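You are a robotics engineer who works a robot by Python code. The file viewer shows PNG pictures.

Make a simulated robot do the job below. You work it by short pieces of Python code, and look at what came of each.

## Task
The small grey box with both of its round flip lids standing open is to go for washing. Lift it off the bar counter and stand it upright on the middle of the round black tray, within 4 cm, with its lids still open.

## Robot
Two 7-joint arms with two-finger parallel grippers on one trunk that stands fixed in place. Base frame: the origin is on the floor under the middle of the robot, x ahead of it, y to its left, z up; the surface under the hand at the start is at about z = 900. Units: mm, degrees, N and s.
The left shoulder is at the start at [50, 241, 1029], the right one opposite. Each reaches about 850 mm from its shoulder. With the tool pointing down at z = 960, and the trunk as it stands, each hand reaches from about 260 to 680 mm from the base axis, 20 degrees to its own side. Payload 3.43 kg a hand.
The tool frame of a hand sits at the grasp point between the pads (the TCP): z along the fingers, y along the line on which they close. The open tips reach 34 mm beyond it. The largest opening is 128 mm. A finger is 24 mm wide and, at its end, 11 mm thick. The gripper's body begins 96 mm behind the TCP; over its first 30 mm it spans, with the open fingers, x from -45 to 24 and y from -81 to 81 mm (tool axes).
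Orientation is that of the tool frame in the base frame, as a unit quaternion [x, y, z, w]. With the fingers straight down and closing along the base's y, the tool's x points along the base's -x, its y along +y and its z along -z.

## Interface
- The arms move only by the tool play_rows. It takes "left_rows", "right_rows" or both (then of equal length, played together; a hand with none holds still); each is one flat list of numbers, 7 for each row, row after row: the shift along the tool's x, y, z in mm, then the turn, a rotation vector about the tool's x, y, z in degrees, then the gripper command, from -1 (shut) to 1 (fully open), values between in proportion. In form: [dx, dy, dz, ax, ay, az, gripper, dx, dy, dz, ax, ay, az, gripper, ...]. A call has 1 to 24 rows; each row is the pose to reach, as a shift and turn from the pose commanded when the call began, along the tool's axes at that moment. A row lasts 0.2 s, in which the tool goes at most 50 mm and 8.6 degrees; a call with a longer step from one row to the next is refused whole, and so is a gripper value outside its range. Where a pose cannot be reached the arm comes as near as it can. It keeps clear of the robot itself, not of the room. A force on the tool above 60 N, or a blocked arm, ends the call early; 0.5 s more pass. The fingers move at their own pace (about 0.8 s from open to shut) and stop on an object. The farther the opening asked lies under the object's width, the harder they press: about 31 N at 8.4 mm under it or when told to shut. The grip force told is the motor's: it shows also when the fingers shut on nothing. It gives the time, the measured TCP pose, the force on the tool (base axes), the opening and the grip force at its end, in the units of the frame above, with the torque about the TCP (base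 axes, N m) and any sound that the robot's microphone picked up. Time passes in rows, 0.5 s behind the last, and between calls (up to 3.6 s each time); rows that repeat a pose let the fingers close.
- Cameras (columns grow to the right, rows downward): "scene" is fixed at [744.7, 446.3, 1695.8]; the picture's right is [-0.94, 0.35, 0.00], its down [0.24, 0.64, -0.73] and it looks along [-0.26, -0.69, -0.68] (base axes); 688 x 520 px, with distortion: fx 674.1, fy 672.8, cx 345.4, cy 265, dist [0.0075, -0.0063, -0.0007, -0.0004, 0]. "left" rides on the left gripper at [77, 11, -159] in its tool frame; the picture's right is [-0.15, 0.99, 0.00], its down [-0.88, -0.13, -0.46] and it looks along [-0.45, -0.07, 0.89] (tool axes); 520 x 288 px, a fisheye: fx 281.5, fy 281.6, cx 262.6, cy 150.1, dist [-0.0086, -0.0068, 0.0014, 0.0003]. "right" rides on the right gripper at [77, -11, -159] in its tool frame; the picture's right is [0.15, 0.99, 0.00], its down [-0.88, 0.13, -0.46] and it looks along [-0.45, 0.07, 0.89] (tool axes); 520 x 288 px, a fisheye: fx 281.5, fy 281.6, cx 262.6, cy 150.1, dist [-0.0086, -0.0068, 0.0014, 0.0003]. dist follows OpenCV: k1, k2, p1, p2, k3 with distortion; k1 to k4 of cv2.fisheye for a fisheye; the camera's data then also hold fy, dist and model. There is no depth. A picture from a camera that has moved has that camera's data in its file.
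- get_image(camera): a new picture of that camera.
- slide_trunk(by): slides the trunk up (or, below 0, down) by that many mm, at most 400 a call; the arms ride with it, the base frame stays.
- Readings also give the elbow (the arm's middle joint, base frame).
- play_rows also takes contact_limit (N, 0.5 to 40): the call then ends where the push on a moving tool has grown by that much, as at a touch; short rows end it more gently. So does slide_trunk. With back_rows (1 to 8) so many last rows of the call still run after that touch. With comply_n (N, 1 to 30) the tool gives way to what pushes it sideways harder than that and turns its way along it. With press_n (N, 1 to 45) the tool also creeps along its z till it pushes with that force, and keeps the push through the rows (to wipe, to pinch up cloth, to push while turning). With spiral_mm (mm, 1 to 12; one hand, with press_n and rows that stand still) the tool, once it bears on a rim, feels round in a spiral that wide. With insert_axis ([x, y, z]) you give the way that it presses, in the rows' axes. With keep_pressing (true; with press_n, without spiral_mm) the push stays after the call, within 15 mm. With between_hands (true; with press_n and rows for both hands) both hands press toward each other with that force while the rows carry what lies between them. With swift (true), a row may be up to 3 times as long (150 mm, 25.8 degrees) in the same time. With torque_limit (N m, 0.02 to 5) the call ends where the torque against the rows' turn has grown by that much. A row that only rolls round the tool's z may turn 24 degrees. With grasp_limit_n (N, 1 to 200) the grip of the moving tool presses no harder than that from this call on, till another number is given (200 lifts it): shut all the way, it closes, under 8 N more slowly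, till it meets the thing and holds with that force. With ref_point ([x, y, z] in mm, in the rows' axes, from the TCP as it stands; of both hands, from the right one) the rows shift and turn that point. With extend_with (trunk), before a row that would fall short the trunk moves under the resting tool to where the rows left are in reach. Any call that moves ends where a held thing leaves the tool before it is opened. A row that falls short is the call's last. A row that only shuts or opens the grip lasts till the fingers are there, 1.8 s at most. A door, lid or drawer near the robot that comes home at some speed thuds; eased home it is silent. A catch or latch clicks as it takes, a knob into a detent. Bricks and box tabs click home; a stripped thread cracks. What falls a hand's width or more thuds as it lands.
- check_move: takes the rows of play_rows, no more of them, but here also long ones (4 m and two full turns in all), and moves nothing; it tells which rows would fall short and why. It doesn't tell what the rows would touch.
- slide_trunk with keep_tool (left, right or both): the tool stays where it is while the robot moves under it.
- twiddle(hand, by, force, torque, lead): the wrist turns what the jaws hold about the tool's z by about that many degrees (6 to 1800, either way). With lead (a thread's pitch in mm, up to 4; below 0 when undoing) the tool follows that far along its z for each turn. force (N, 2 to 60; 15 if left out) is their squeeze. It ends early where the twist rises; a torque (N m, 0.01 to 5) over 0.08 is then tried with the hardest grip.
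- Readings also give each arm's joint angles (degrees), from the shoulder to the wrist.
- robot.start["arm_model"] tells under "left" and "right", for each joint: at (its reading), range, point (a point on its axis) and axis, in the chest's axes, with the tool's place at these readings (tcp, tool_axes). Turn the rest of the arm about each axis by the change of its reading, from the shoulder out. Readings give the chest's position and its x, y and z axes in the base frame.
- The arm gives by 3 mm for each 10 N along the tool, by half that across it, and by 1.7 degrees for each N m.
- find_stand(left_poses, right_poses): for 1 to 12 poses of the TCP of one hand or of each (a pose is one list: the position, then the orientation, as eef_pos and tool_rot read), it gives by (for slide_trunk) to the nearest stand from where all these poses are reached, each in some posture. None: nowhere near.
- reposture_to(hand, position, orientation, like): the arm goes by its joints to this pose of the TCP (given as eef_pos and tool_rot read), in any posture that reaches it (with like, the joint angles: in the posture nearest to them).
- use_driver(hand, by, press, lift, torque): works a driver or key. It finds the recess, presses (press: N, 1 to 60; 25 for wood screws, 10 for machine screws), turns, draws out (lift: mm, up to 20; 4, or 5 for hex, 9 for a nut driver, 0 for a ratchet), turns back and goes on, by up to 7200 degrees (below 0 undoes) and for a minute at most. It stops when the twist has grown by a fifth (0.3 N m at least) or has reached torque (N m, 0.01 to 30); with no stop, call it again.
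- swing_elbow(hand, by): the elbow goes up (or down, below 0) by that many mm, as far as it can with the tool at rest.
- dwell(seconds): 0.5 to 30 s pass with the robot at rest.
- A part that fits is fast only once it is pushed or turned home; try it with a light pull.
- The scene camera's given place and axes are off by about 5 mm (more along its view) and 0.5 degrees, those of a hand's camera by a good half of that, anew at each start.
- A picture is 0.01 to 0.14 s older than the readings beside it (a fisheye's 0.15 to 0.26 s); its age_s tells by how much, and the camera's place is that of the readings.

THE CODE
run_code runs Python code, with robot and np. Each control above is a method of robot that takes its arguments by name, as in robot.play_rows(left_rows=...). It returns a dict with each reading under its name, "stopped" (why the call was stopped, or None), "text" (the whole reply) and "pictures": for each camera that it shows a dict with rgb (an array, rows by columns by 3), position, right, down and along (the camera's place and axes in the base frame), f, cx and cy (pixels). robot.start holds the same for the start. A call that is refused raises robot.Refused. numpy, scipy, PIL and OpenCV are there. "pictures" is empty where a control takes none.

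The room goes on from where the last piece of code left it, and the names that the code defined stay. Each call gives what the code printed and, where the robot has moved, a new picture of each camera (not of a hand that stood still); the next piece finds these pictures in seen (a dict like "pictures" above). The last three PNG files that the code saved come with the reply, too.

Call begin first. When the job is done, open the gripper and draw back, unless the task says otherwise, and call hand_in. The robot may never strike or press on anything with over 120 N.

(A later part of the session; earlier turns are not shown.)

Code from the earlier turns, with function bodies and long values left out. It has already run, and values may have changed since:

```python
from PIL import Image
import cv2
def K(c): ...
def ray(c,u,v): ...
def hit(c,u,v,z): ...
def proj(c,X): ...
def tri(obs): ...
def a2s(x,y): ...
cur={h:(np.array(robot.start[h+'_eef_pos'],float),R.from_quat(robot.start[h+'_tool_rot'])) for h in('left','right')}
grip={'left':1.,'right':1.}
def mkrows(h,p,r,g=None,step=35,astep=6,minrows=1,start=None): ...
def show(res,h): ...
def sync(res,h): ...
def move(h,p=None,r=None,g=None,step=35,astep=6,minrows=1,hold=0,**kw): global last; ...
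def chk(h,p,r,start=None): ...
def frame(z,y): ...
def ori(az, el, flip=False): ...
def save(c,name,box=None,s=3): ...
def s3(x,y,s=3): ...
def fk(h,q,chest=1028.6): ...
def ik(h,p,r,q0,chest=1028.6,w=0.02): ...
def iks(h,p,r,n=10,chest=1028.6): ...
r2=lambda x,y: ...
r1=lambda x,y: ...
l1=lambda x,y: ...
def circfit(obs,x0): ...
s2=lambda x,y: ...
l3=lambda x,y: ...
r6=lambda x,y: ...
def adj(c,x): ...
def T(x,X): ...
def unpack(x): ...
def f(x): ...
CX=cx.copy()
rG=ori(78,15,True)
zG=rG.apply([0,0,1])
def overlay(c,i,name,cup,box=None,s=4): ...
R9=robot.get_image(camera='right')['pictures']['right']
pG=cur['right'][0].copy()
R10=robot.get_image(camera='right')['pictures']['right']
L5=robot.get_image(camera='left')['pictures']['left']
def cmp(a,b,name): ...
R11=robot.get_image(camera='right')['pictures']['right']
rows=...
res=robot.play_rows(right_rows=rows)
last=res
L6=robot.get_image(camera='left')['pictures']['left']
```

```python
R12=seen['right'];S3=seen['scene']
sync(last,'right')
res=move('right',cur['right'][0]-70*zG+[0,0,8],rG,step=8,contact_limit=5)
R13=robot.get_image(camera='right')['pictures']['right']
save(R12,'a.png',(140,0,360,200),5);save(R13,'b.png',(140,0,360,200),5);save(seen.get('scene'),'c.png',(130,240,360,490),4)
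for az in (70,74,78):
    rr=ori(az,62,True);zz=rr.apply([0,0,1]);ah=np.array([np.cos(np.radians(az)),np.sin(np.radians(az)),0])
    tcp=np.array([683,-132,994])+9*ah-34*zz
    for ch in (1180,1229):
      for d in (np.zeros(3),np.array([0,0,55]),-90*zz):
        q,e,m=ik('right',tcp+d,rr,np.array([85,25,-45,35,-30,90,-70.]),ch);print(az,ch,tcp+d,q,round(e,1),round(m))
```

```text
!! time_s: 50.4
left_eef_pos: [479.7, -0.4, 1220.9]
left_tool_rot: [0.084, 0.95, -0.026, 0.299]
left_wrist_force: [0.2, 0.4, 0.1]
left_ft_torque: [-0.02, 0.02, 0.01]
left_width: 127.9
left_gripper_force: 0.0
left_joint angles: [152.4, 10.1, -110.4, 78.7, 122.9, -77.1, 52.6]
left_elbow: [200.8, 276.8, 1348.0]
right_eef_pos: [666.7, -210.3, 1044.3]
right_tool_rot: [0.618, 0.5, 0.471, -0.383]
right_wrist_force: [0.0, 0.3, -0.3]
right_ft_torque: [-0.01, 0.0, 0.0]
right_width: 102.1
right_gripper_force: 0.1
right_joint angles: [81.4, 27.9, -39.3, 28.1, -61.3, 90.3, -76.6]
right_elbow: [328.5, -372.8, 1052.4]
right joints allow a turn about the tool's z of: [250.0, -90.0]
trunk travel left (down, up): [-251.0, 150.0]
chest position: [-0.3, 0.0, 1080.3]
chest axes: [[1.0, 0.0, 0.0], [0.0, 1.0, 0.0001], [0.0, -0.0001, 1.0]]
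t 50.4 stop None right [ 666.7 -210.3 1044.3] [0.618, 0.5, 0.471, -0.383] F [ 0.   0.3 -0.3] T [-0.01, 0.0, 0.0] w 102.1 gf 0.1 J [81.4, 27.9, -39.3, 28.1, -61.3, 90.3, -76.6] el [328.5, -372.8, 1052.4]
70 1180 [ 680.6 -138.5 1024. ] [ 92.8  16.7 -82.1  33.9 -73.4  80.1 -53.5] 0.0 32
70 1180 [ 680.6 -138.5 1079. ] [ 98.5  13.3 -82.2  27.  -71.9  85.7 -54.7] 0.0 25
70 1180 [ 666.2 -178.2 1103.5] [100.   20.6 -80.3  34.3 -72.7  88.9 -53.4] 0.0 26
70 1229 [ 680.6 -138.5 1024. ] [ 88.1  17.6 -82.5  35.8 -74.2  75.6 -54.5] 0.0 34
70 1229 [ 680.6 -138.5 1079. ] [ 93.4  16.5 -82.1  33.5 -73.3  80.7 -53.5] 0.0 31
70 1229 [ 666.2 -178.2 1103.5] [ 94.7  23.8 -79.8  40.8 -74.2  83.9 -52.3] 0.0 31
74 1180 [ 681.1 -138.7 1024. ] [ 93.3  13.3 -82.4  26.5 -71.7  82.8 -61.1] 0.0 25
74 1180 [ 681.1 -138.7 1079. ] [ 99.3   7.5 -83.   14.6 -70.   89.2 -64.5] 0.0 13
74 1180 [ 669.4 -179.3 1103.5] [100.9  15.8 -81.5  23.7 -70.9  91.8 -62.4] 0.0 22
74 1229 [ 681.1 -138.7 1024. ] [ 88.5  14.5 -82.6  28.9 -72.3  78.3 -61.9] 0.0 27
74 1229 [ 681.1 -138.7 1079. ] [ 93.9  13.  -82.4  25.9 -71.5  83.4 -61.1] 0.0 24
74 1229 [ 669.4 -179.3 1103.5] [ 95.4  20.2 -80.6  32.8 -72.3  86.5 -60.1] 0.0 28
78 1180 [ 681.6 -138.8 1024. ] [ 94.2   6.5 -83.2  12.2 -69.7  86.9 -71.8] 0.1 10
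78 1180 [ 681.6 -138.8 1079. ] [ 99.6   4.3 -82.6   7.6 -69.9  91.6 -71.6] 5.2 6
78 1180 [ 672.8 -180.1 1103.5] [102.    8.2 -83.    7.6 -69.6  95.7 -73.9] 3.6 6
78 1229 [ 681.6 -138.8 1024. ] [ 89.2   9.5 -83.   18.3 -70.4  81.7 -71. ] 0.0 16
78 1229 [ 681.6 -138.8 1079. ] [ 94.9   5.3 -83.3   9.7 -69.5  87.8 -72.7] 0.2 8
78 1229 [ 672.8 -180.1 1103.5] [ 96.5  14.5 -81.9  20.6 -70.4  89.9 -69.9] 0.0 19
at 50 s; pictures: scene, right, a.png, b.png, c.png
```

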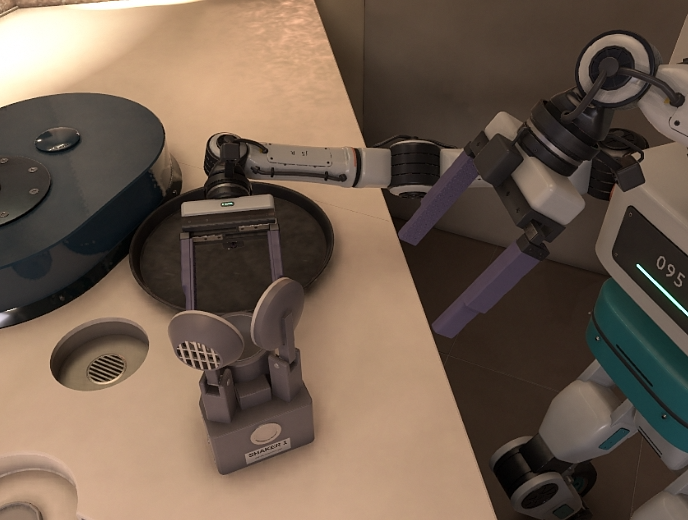

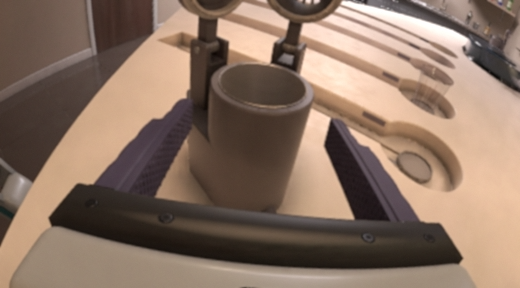

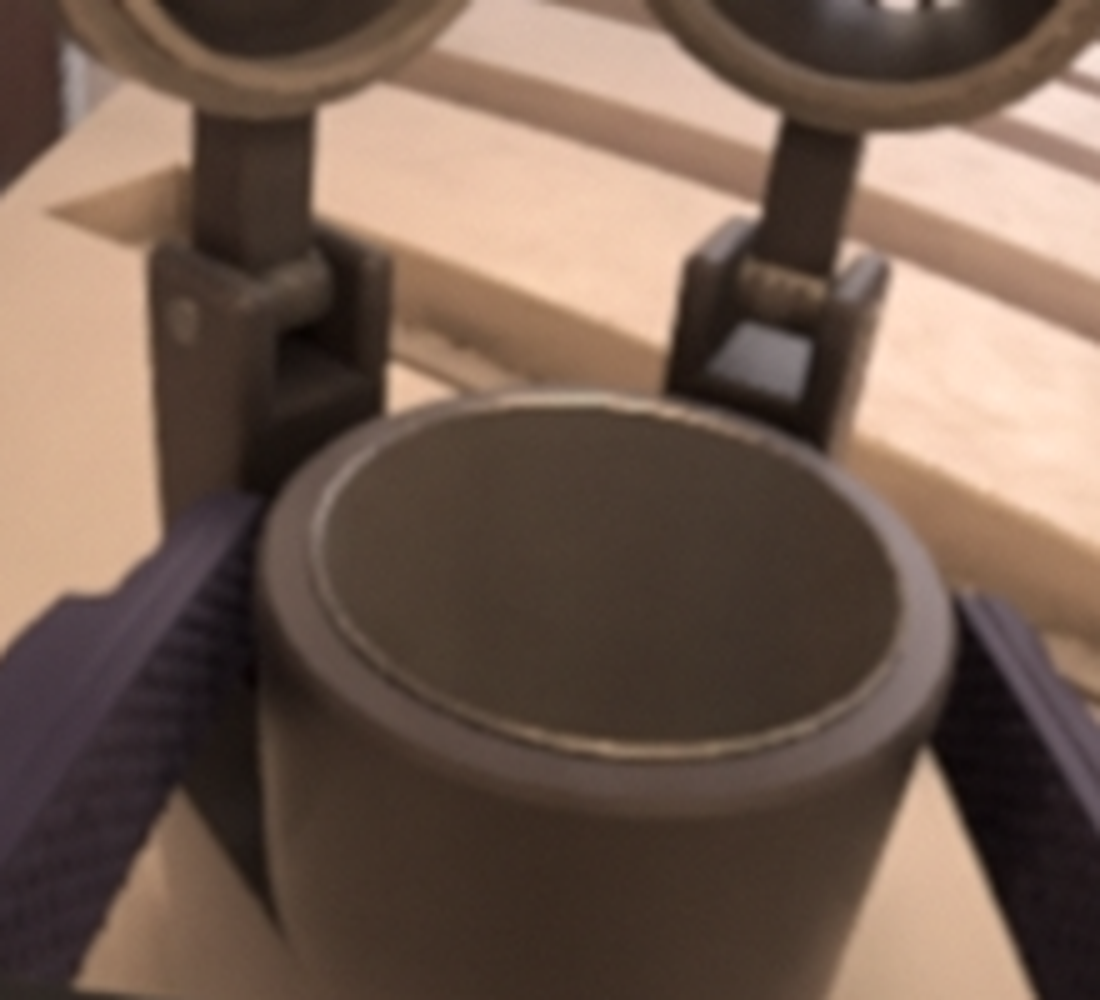

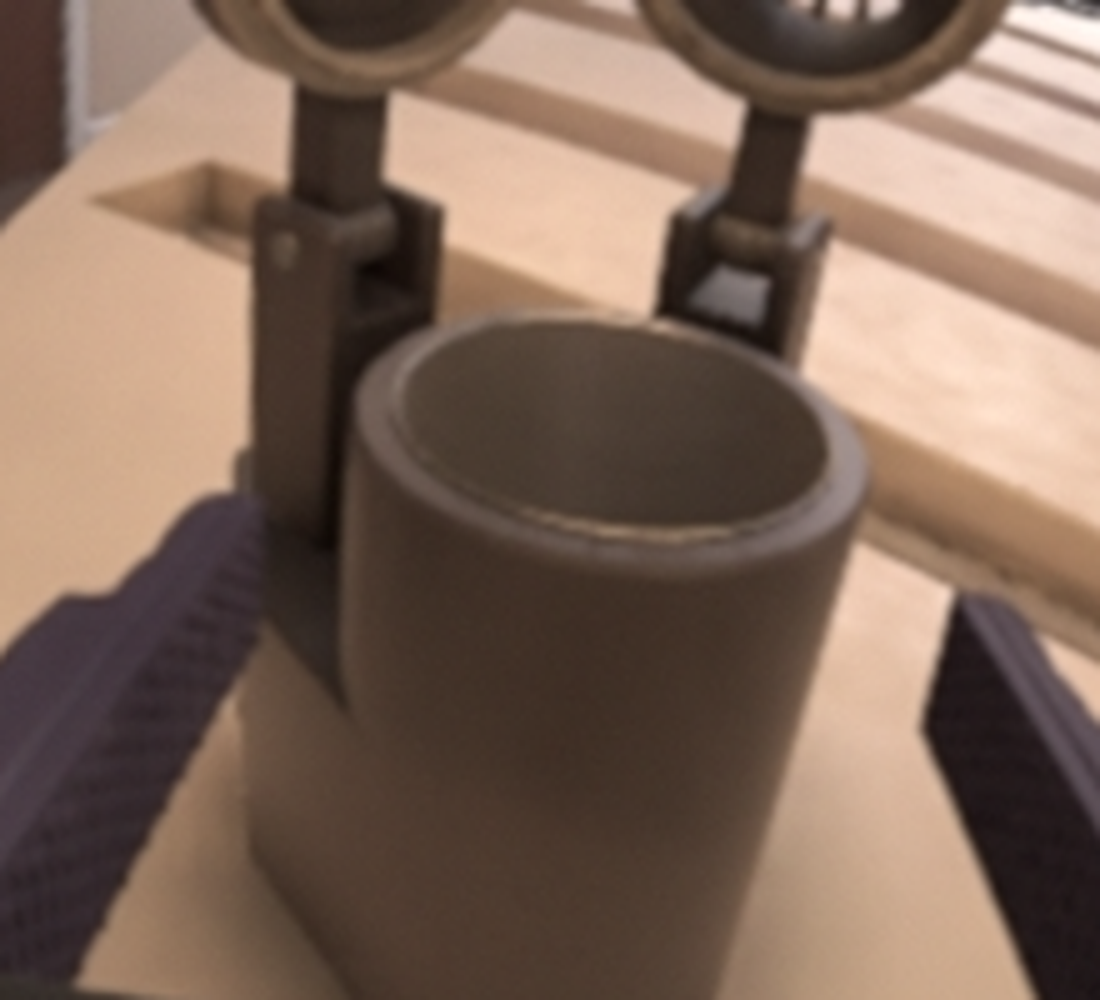

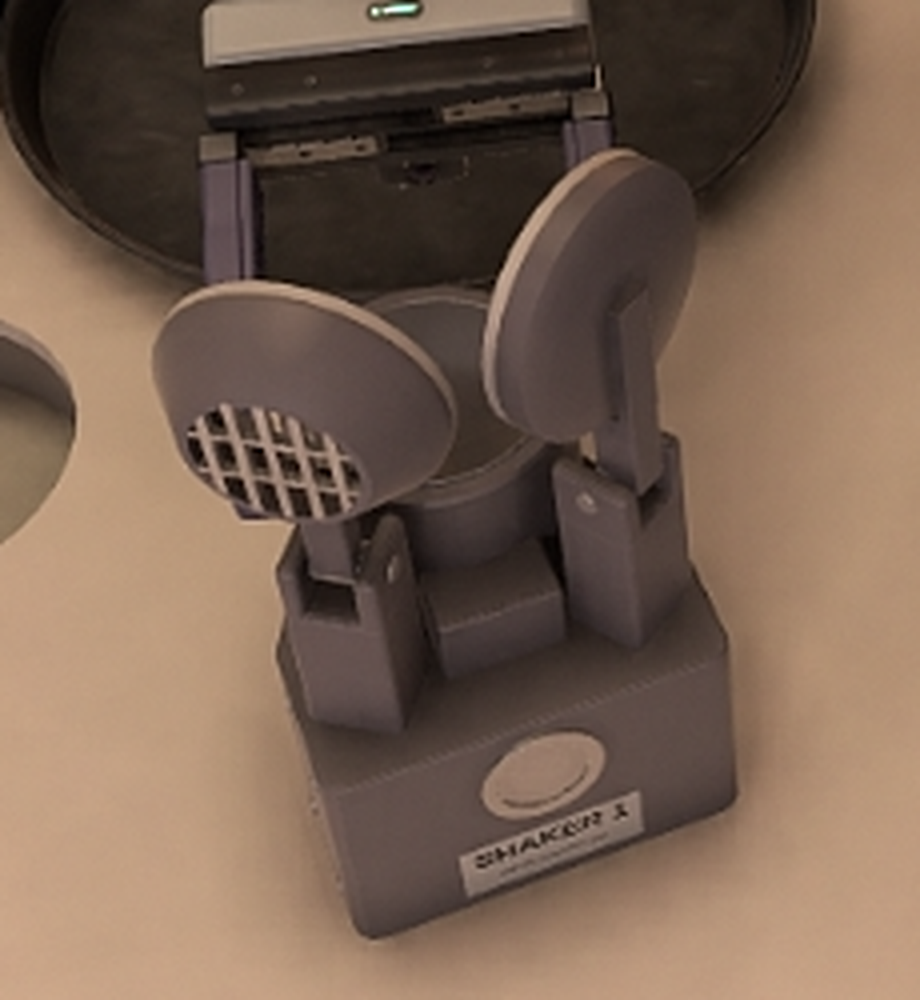

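```python
rr_=lambda x,y:(140+(x+.5)/5-.5,(y+.5)/5-.5)
A12,A13=adj(R12,CX[2]),adj(R13,CX[2]);AS=adj(S3,CX[0]);AL=adj(L6,CX[1])
obs=[(A12,*rr_(*p)) for p in [(322,555),(380,455),(560,405),(760,445),(902,610),(830,720),(680,748),(450,695)]]+[(A13,*rr_(*p)) for p in [(402,405),(450,345),(580,318),(740,352),(830,455),(780,515),(670,532),(490,500)]]
cf=circfit(obs,[683,-132,1044,36]);print(cf)
print('pin',tri([(A12,*rr_(182,320)),(A13,*rr_(283,250)),(AL,*l3(508,628))]))
print('post foot',hit(A13,*rr_(325,548),982),hit(A13,*rr_(262,505),982),hit(AL,*l3(527,765),982),hit(AL,*l3(485,802),982))
print('front',[hit(AS,*s2(*p),983) for p in [(332,797),(727,650)]],[hit(AL,*l3(*p),983) for p in [(281,630),(408,845)]])
print('lid outer edge',tri([(AS,*s2(692,215)),(AL,*l3(607,400))]), 'top',tri([(AS,*s2(622,152)),(AL,*l3(450,242))]))
print('base top via knee',tri([(A12,*rr_(185,795)),(A13,*rr_(263,625))]),tri([(A12,*rr_(280,935)),(A13,*rr_(348,712))]))
```

```text
(array([ 684.5, -127.1, 1039.4,   37.9]), array([ 0.3, -0. , -0.4,  0.3,  1. ,  1.5, -0.4, -1.4,  0.9, -0.2, -0.3,
       -0.1, -1. , -0.4, -0.9,  1. ]))
pin (array([ 624.6,  -82.5, 1050.5]), [array([-0.6,  0.3]), array([ 0.8, -0.6]), array([-0.1, -0.3])])
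post foot [633.1 -87.6 982. ] [618.8 -70.4 982. ] [635. -93. 982.] [624.5 -73.9 982. ]
front [array([740.8, -37. , 983. ]), array([614.3, -45.2, 983. ])] [array([736.2, -36.7, 983. ]), array([615.1, -44.6, 983. ])]
lid outer edge (array([ 602.9,  -97.8, 1129.8]), [array([-1.4, -4.3]), array([ 2.7, -3.2])]) top (array([ 626.1,  -71.6, 1176.1]), [array([0.8, 2.7]), array([-1.5,  1.9])])
base top via knee (array([ 620.9, -107.7,  976.3]), [array([-1.2, -0.6]), array([0.9, 0.5])]) (array([ 637.6, -146.8,  987. ]), [array([-1.3, -0.5]), array([1. , 0.4])])
at 50 s; pictures: none, as the robot has not moved
```

```python
res=move('right',[655,-235,1060],ori(72,30,True),g=0.72,step=20,astep=4)
res=robot.slide_trunk(by=140);last=res
for h in cur: cur[h]=(cur[h][0]+[0,0,140],cur[h][1]);show(res,h)
az=74;rG=ori(az,62,True);zG=rG.apply([0,0,1]);ah=np.array([np.cos(np.radians(az)),np.sin(np.radians(az)),0])
CUP=np.array([683.5,-131,1043.])
pG=np.array([CUP[0],CUP[1],997])+9*ah-34*zG;pre=pG-95*zG;print(pG,pre)
chk('right',pre,rG)
```

```text
t 51.9 stop None right [ 654.7 -235.3 1059.4] [0.701, 0.509, 0.406, -0.292] F [-0.6 -0.2 -0.1] T [0.02, -0.03, -0.03] w 109.9 gf 0.1 J [84.3, 35.4, -45.5, 43.9, -69.3, 87.7, -61.5] el [311.9, -407.3, 1067.7]
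t 54.1 stop None left [ 479.8   -0.1 1359.4] [0.084, 0.95, -0.026, 0.299] F [-0.2 -0.8  0. ] T [-0.01, -0.02, 0.02] w 127.9 gf 0.1 J [152.4, 10.1, -110.4, 78.6, 123.0, -77.2, 52.5] el [198.9, 277.2, 1491.1]
t 54.1 stop None right [ 654.3 -235.3 1197.3] [0.7, 0.508, 0.407, -0.293] F [-0.8 -0.4  0. ] T [0.0, -0.04, -0.01] w 109.9 gf 0.1 J [84.4, 35.2, -45.3, 43.5, -69.4, 87.9, -61.6] el [315.5, -408.5, 1206.4]
[ 681.6 -137.7 1027. ] [ 669.3 -180.6 1110.9]
every row is in reach
at 54 s; pictures: scene, right, left
```

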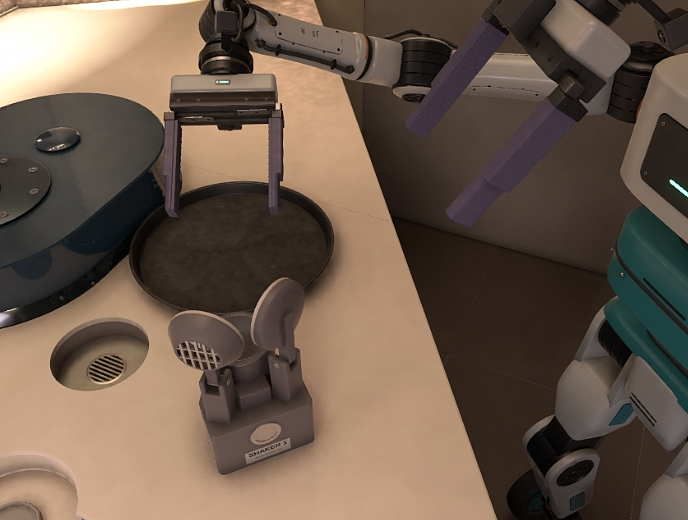

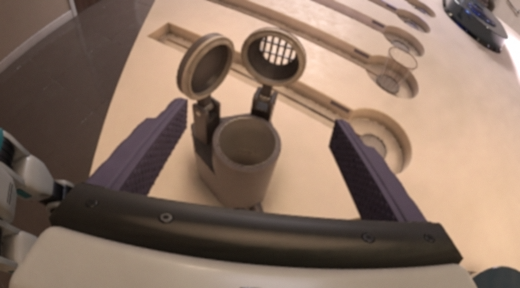

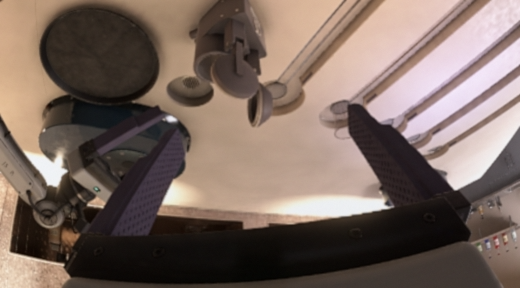

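```python
res=move('left',[460,20,1180],ori(-15,52))
res=move('right',pre,rG,step=15,astep=4)
R14=robot.get_image(camera='right')['pictures']['right']
overlay(R14,2,'a.png',CUP,(100,0,420,230))
L7=robot.get_image(camera='left')['pictures']['left']
def lv(c,name,box=(130,20,340,240)):
    im=Image.fromarray(c['rgb']).crop(box);im.resize((im.width*5,im.height*5),Image.BICUBIC).rotate(180).save(name)
lv(L7,'b.png')
```

```text
t 56.0 stop None left [ 457.2   20.  1180. ] [0.126, 0.937, -0.045, 0.323] F [ 0.8  0.5 -0.4] T [0.02, -0.04, -0.02] w 127.9 gf 0.1 J [147.1, 18.8, -119.5, 116.5, 98.4, -52.3, 78.5] el [222.9, 325.3, 1470.8]
t 58.2 stop None right [ 669.3 -181.  1110.4] [0.774, 0.583, 0.198, -0.147] F [-0.2 -0.5  0.3] T [-0.04, -0.05, 0.01] w 109.9 gf 0.0 J [92.4, 18.7, -63.3, 31.9, -87.5, 92.0, -59.3] el [347.7, -321.7, 1243.2]
at 58 s; pictures: scene, right, left, a.png, b.png
```

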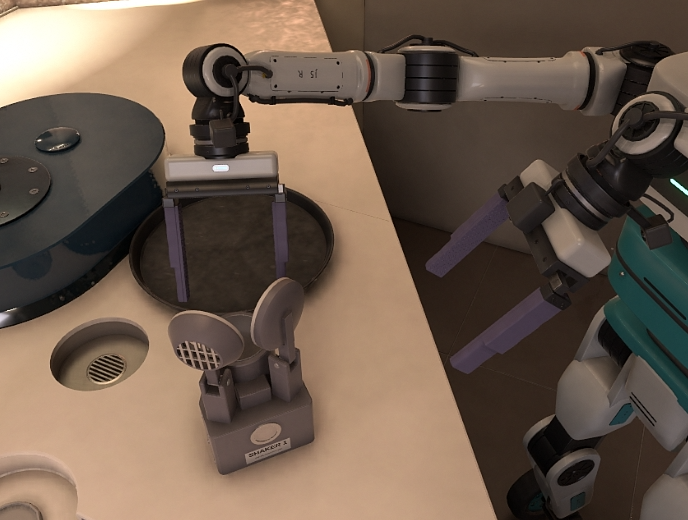

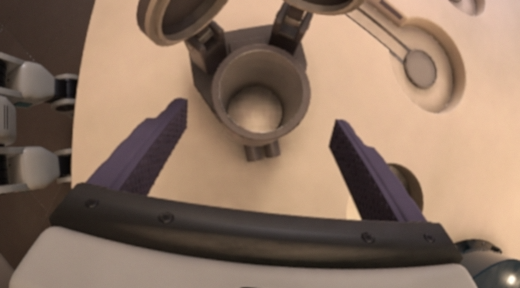

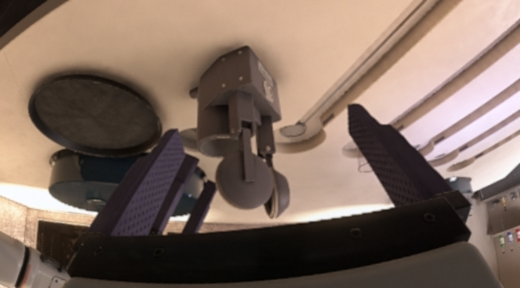

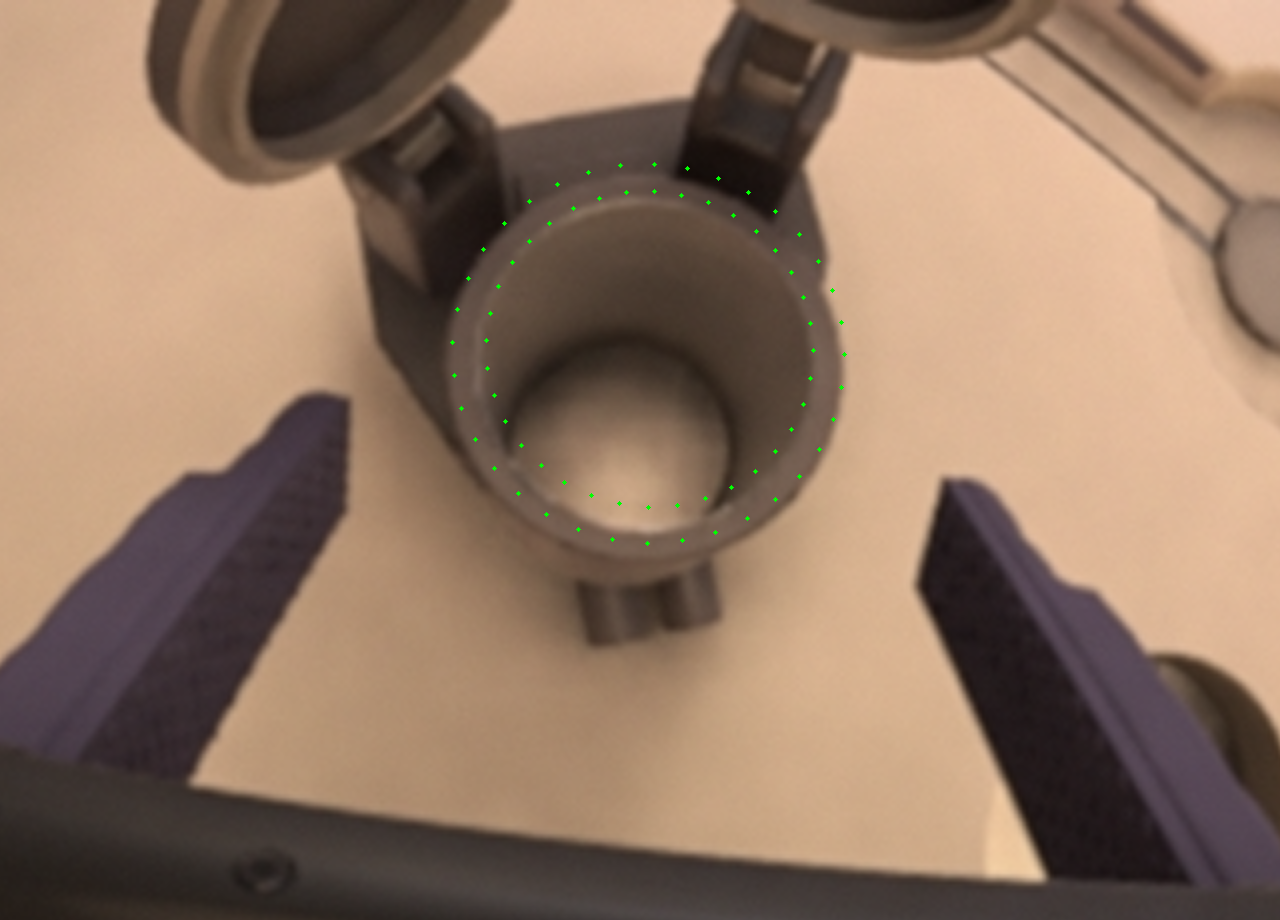

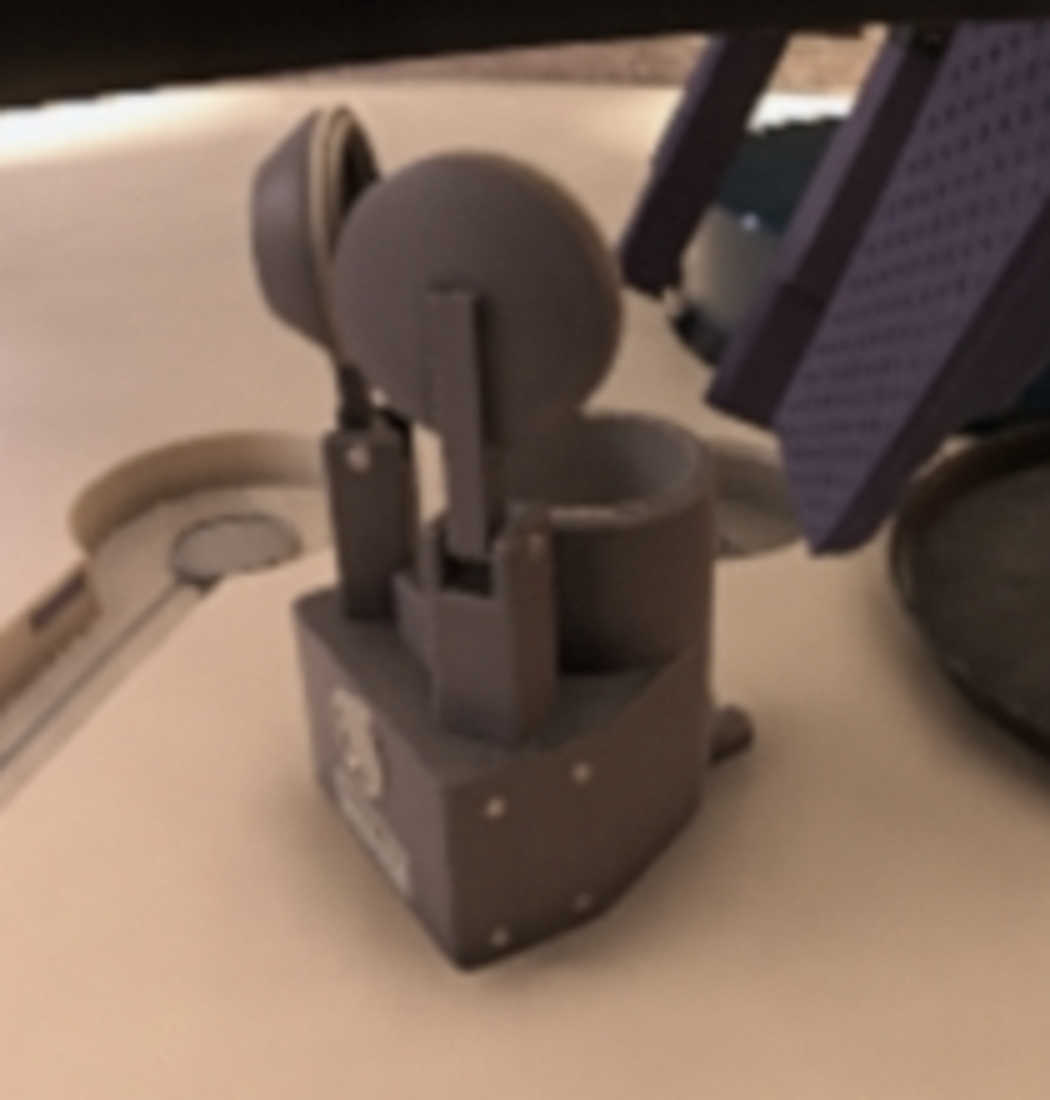

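```python
CUP=np.array([682.2,-134.2,1044.])
pG=np.array([CUP[0],CUP[1],996])+10*ah-34*zG
res=move('right',pG,rG,step=8,contact_limit=4)
R15=robot.get_image(camera='right')['pictures']['right']
overlay(R15,2,'a.png',CUP,(100,0,420,230))
L8=robot.get_image(camera='left')['pictures']['left'];lv(L8,'b.png')
```

```text
t 62.4 stop None right [ 681.  -139.5 1024.7] [0.774, 0.583, 0.198, -0.147] F [ 1.  -0.7 -0.9] T [0.01, 0.01, 0.02] w 109.9 gf 0.0 J [84.9, 14.2, -64.8, 30.1, -88.7, 82.9, -60.6] el [355.3, -301.6, 1202.4]
at 62 s; pictures: scene, right, a.png, b.png
```

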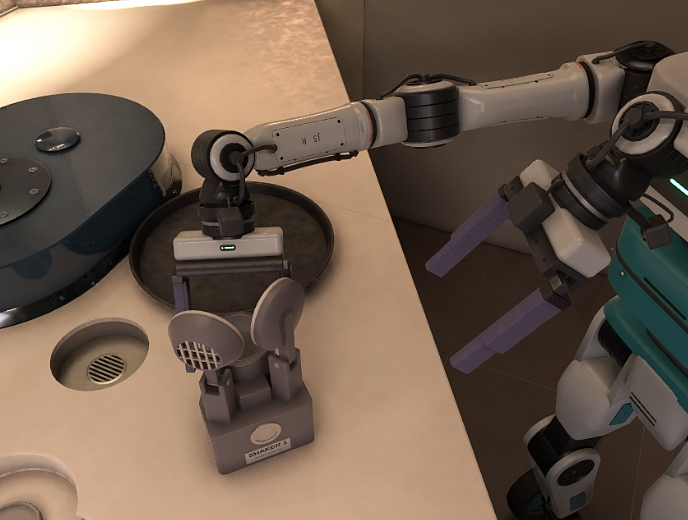

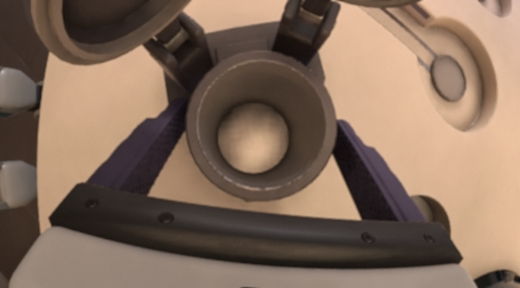

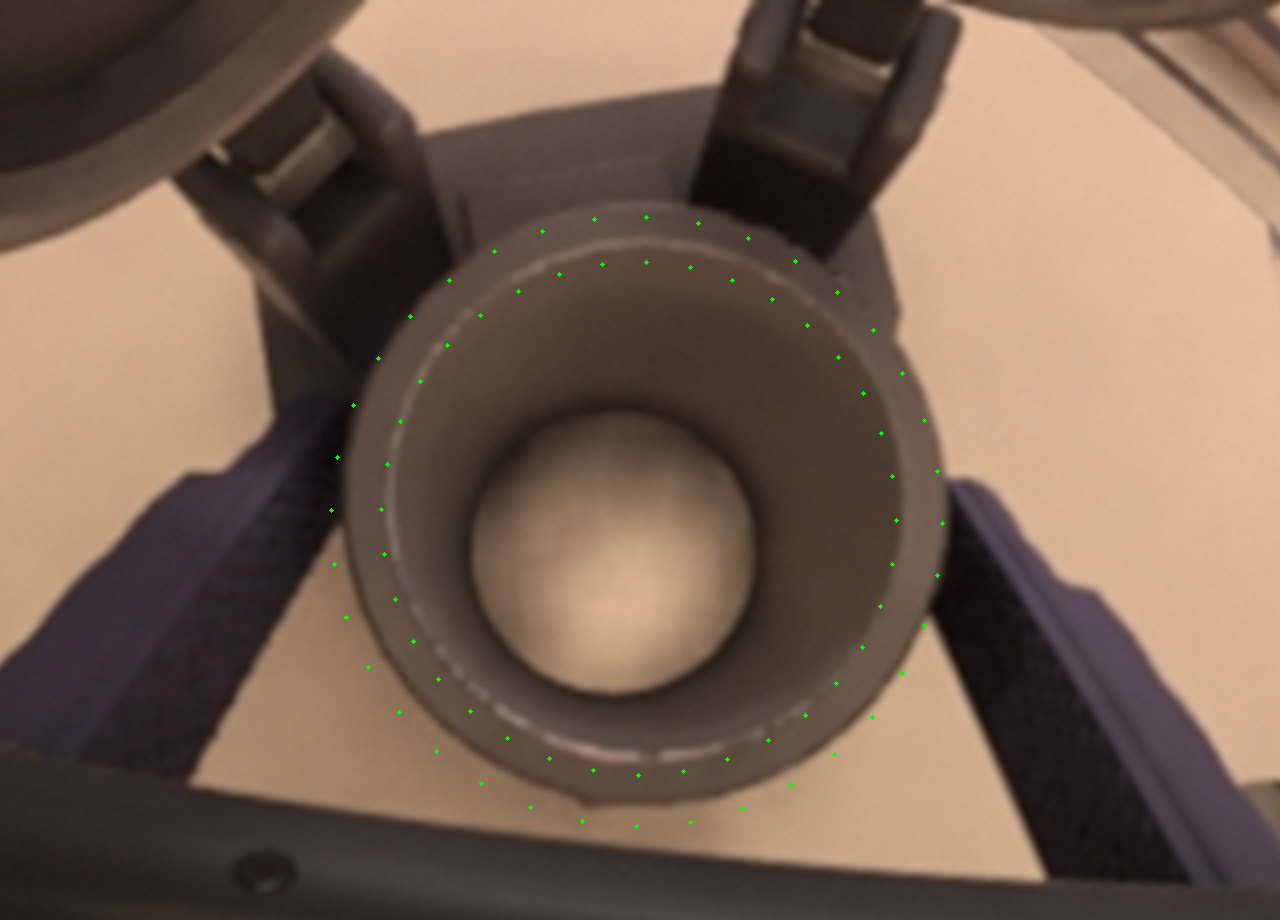

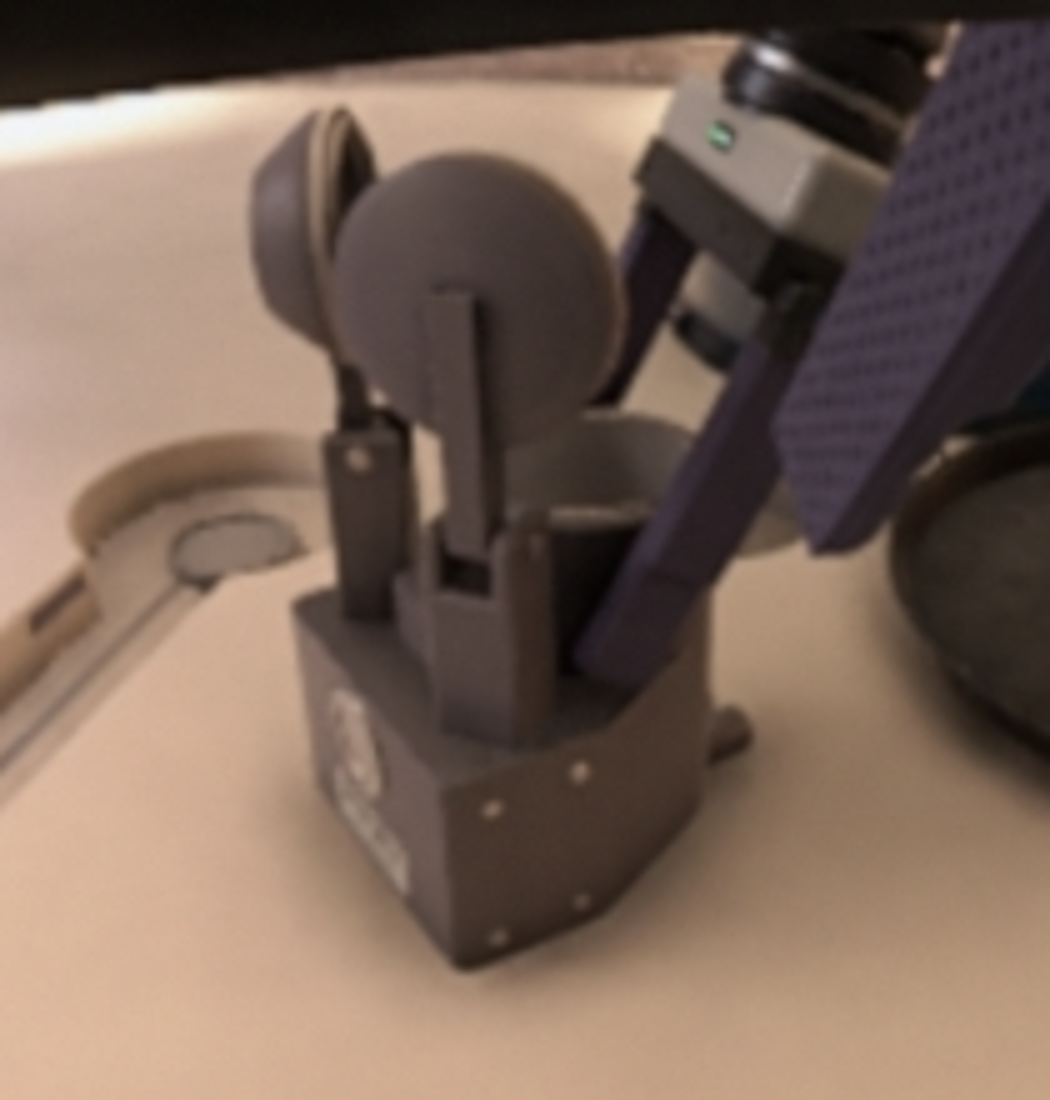

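```python
rows=[]
for g in (0.62,0.55,0.48,0.43,0.38,0.33,0.28,0.2,0.1,-0.2,-1,-1,-1): rows+= [0,0,0,0,0,0,g]
res=robot.play_rows(right_rows=rows);last=res;grip['right']=-1.;show(res,'right');print(res.get('right_mean force'))
R16=robot.get_image(camera='right')['pictures']['right']
for dz in (4,8,12):
    res=move('right',pG+[0,0,dz],rG,step=1.5,hold=3);print(res.get('right_mean force'))
R17=robot.get_image(camera='right')['pictures']['right'];cmp(R16,R17,'a.png')
L9=robot.get_image(camera='left')['pictures']['left'];lv(L9,'b.png')
```

```text
t 65.5 stop None right [ 681.4 -140.  1023.6] [0.775, 0.583, 0.194, -0.146] F [-0.4  0.5 -0.1] T [0.03, -0.02, 0.06] w 90.2 gf 31.0 J [85.1, 13.8, -65.0, 29.6, -88.8, 83.2, -60.6] el [355.3, -299.9, 1201.6]
[0.04, 0.06, -0.02]
t 66.9 stop None right [ 681.3 -140.4 1026.3] [0.776, 0.584, 0.192, -0.142] F [-0.9  0.1 -7.1] T [-0.31, 0.03, 0.07] w 90.2 gf 30.9 J [85.6, 13.2, -65.3, 28.7, -89.0, 83.5, -60.8] el [355.2, -292.6, 1204.9]
[-0.58, -0.26, -7.31]
t 68.1 stop None right [ 682.  -138.5 1030.6] [0.776, 0.584, 0.191, -0.142] F [-0.3  0.2 -8.9] T [-0.43, 0.04, 0.01] w 90.1 gf 30.3 J [86.1, 13.2, -65.4, 28.8, -89.1, 83.8, -60.4] el [356.4, -294.9, 1208.4]
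[0.39, 0.28, -8.83]
t 69.4 stop None right [ 681.7 -140.6 1038.1] [0.774, 0.583, 0.197, -0.147] F [-0.2  0.4 -7.2] T [-0.19, -0.03, 0.01] w 89.0 gf 26.9 J [86.4, 13.7, -64.8, 29.1, -88.4, 84.2, -60.4] el [353.2, -297.8, 1210.1]
[-0.03, 0.5, -8.47]
at 69 s; pictures: scene, right, a.png, b.png
```

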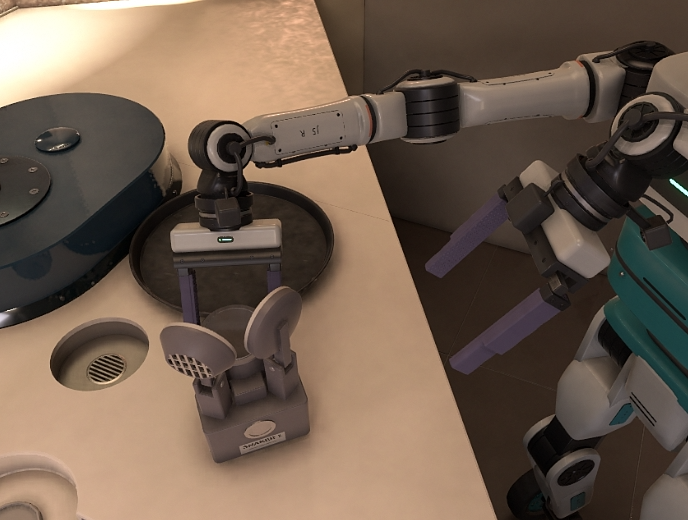

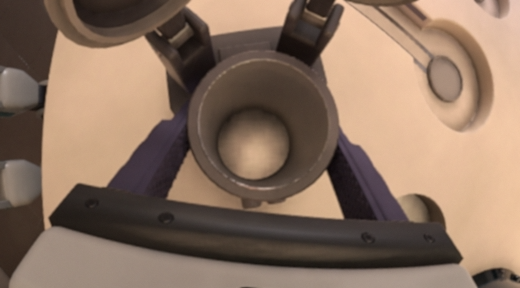

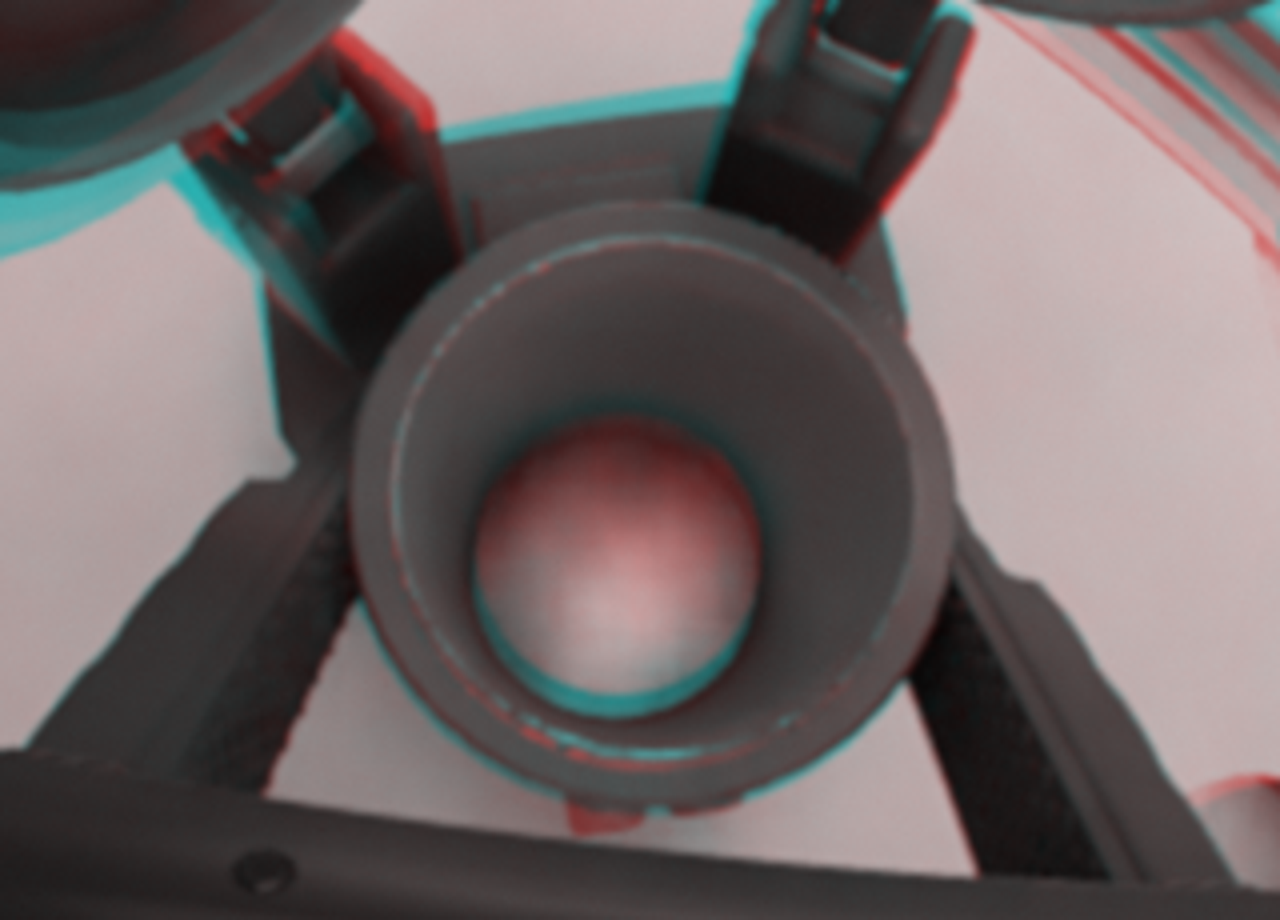

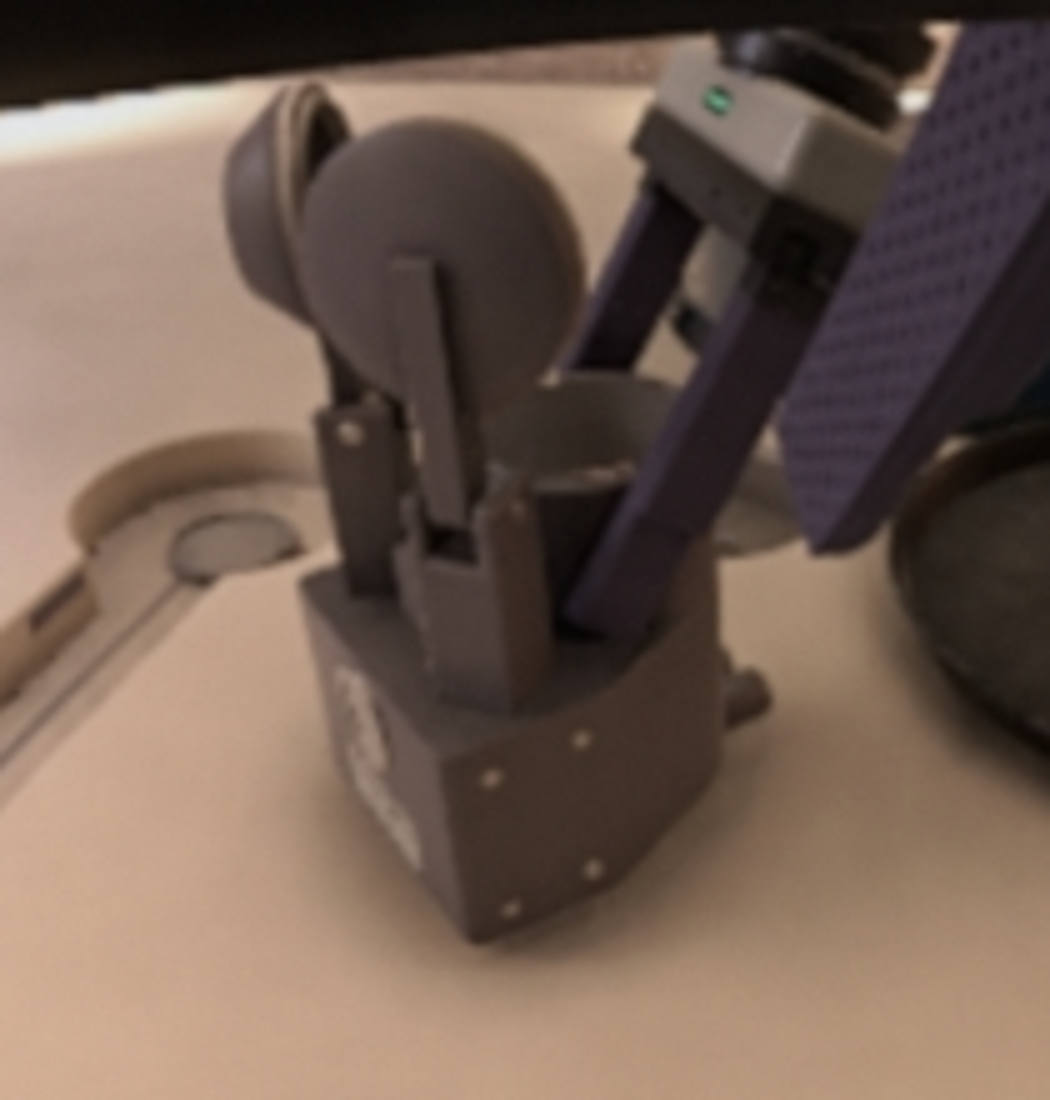

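```python
res=robot.dwell(seconds=0.5);show(res,'right');print(res.get('right_mean force'))
for dz in (8,4,0):
    res=move('right',pG+[0,0,dz],rG,step=1.5,hold=1)
L9=robot.get_image(camera='left')['pictures']['left'];lv(L9,'a.png')
rows=[]
for g in (0.27,0.30,0.33,0.35,0.37,0.39,0.41,0.43,0.46,0.5,0.55,0.55): rows+= [0,0,0,0,0,0,g]
res=robot.play_rows(right_rows=rows);last=res;grip['right']=0.55;show(res,'right')
L9=robot.get_image(camera='left')['pictures']['left'];lv(L9,'b.png');print(cur['right'][0])
```

```text
t 69.9 stop None right [ 681.6 -140.9 1037.9] [0.774, 0.582, 0.198, -0.149] F [ 0.5  0.2 -7.3] T [-0.16, -0.04, 0.04] w 88.9 gf 27.0 J [86.3, 13.8, -64.7, 29.1, -88.4, 84.2, -60.5] el [353.2, -297.8, 1210.1]
[0.02, 0.4, -6.95]
t 70.8 stop None right [ 682.1 -142.9 1036.6] [0.773, 0.582, 0.203, -0.15] F [-2.6 -1.2 -0.9] T [0.14, -0.19, 0.11] w 89.1 gf 26.8 J [86.0, 14.0, -64.4, 29.0, -88.1, 83.8, -61.1] el [356.2, -301.3, 1208.3]
t 71.8 stop None right [ 682.3 -141.3 1034. ] [0.772, 0.582, 0.207, -0.152] F [-2.1 -2.9  2.5] T [0.27, -0.35, 0.1] w 89.1 gf 26.6 J [85.3, 14.8, -64.3, 30.7, -88.0, 83.0, -60.6] el [355.0, -302.0, 1203.9]
t 72.6 stop None right [ 682.8 -142.1 1029.9] [0.771, 0.582, 0.209, -0.151] F [-2.2 -2.8  3.6] T [0.43, -0.48, 0.04] w 88.8 gf 26.2 J [84.9, 14.9, -64.3, 30.6, -88.0, 82.6, -60.9] el [355.4, -303.3, 1202.5]
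t 77.0 stop None right [ 683.  -142.6 1029.6] [0.77, 0.583, 0.211, -0.153] F [0.  0.4 0.4] T [0.01, 0.0, 0.05] w 99.3 gf 0.0 J [84.7, 15.2, -64.0, 31.0, -87.7, 82.4, -61.1] el [350.5, -303.9, 1201.3]
[ 680.6 -139.9 1026. ]
at 77 s; pictures: scene, right, a.png, b.png
```

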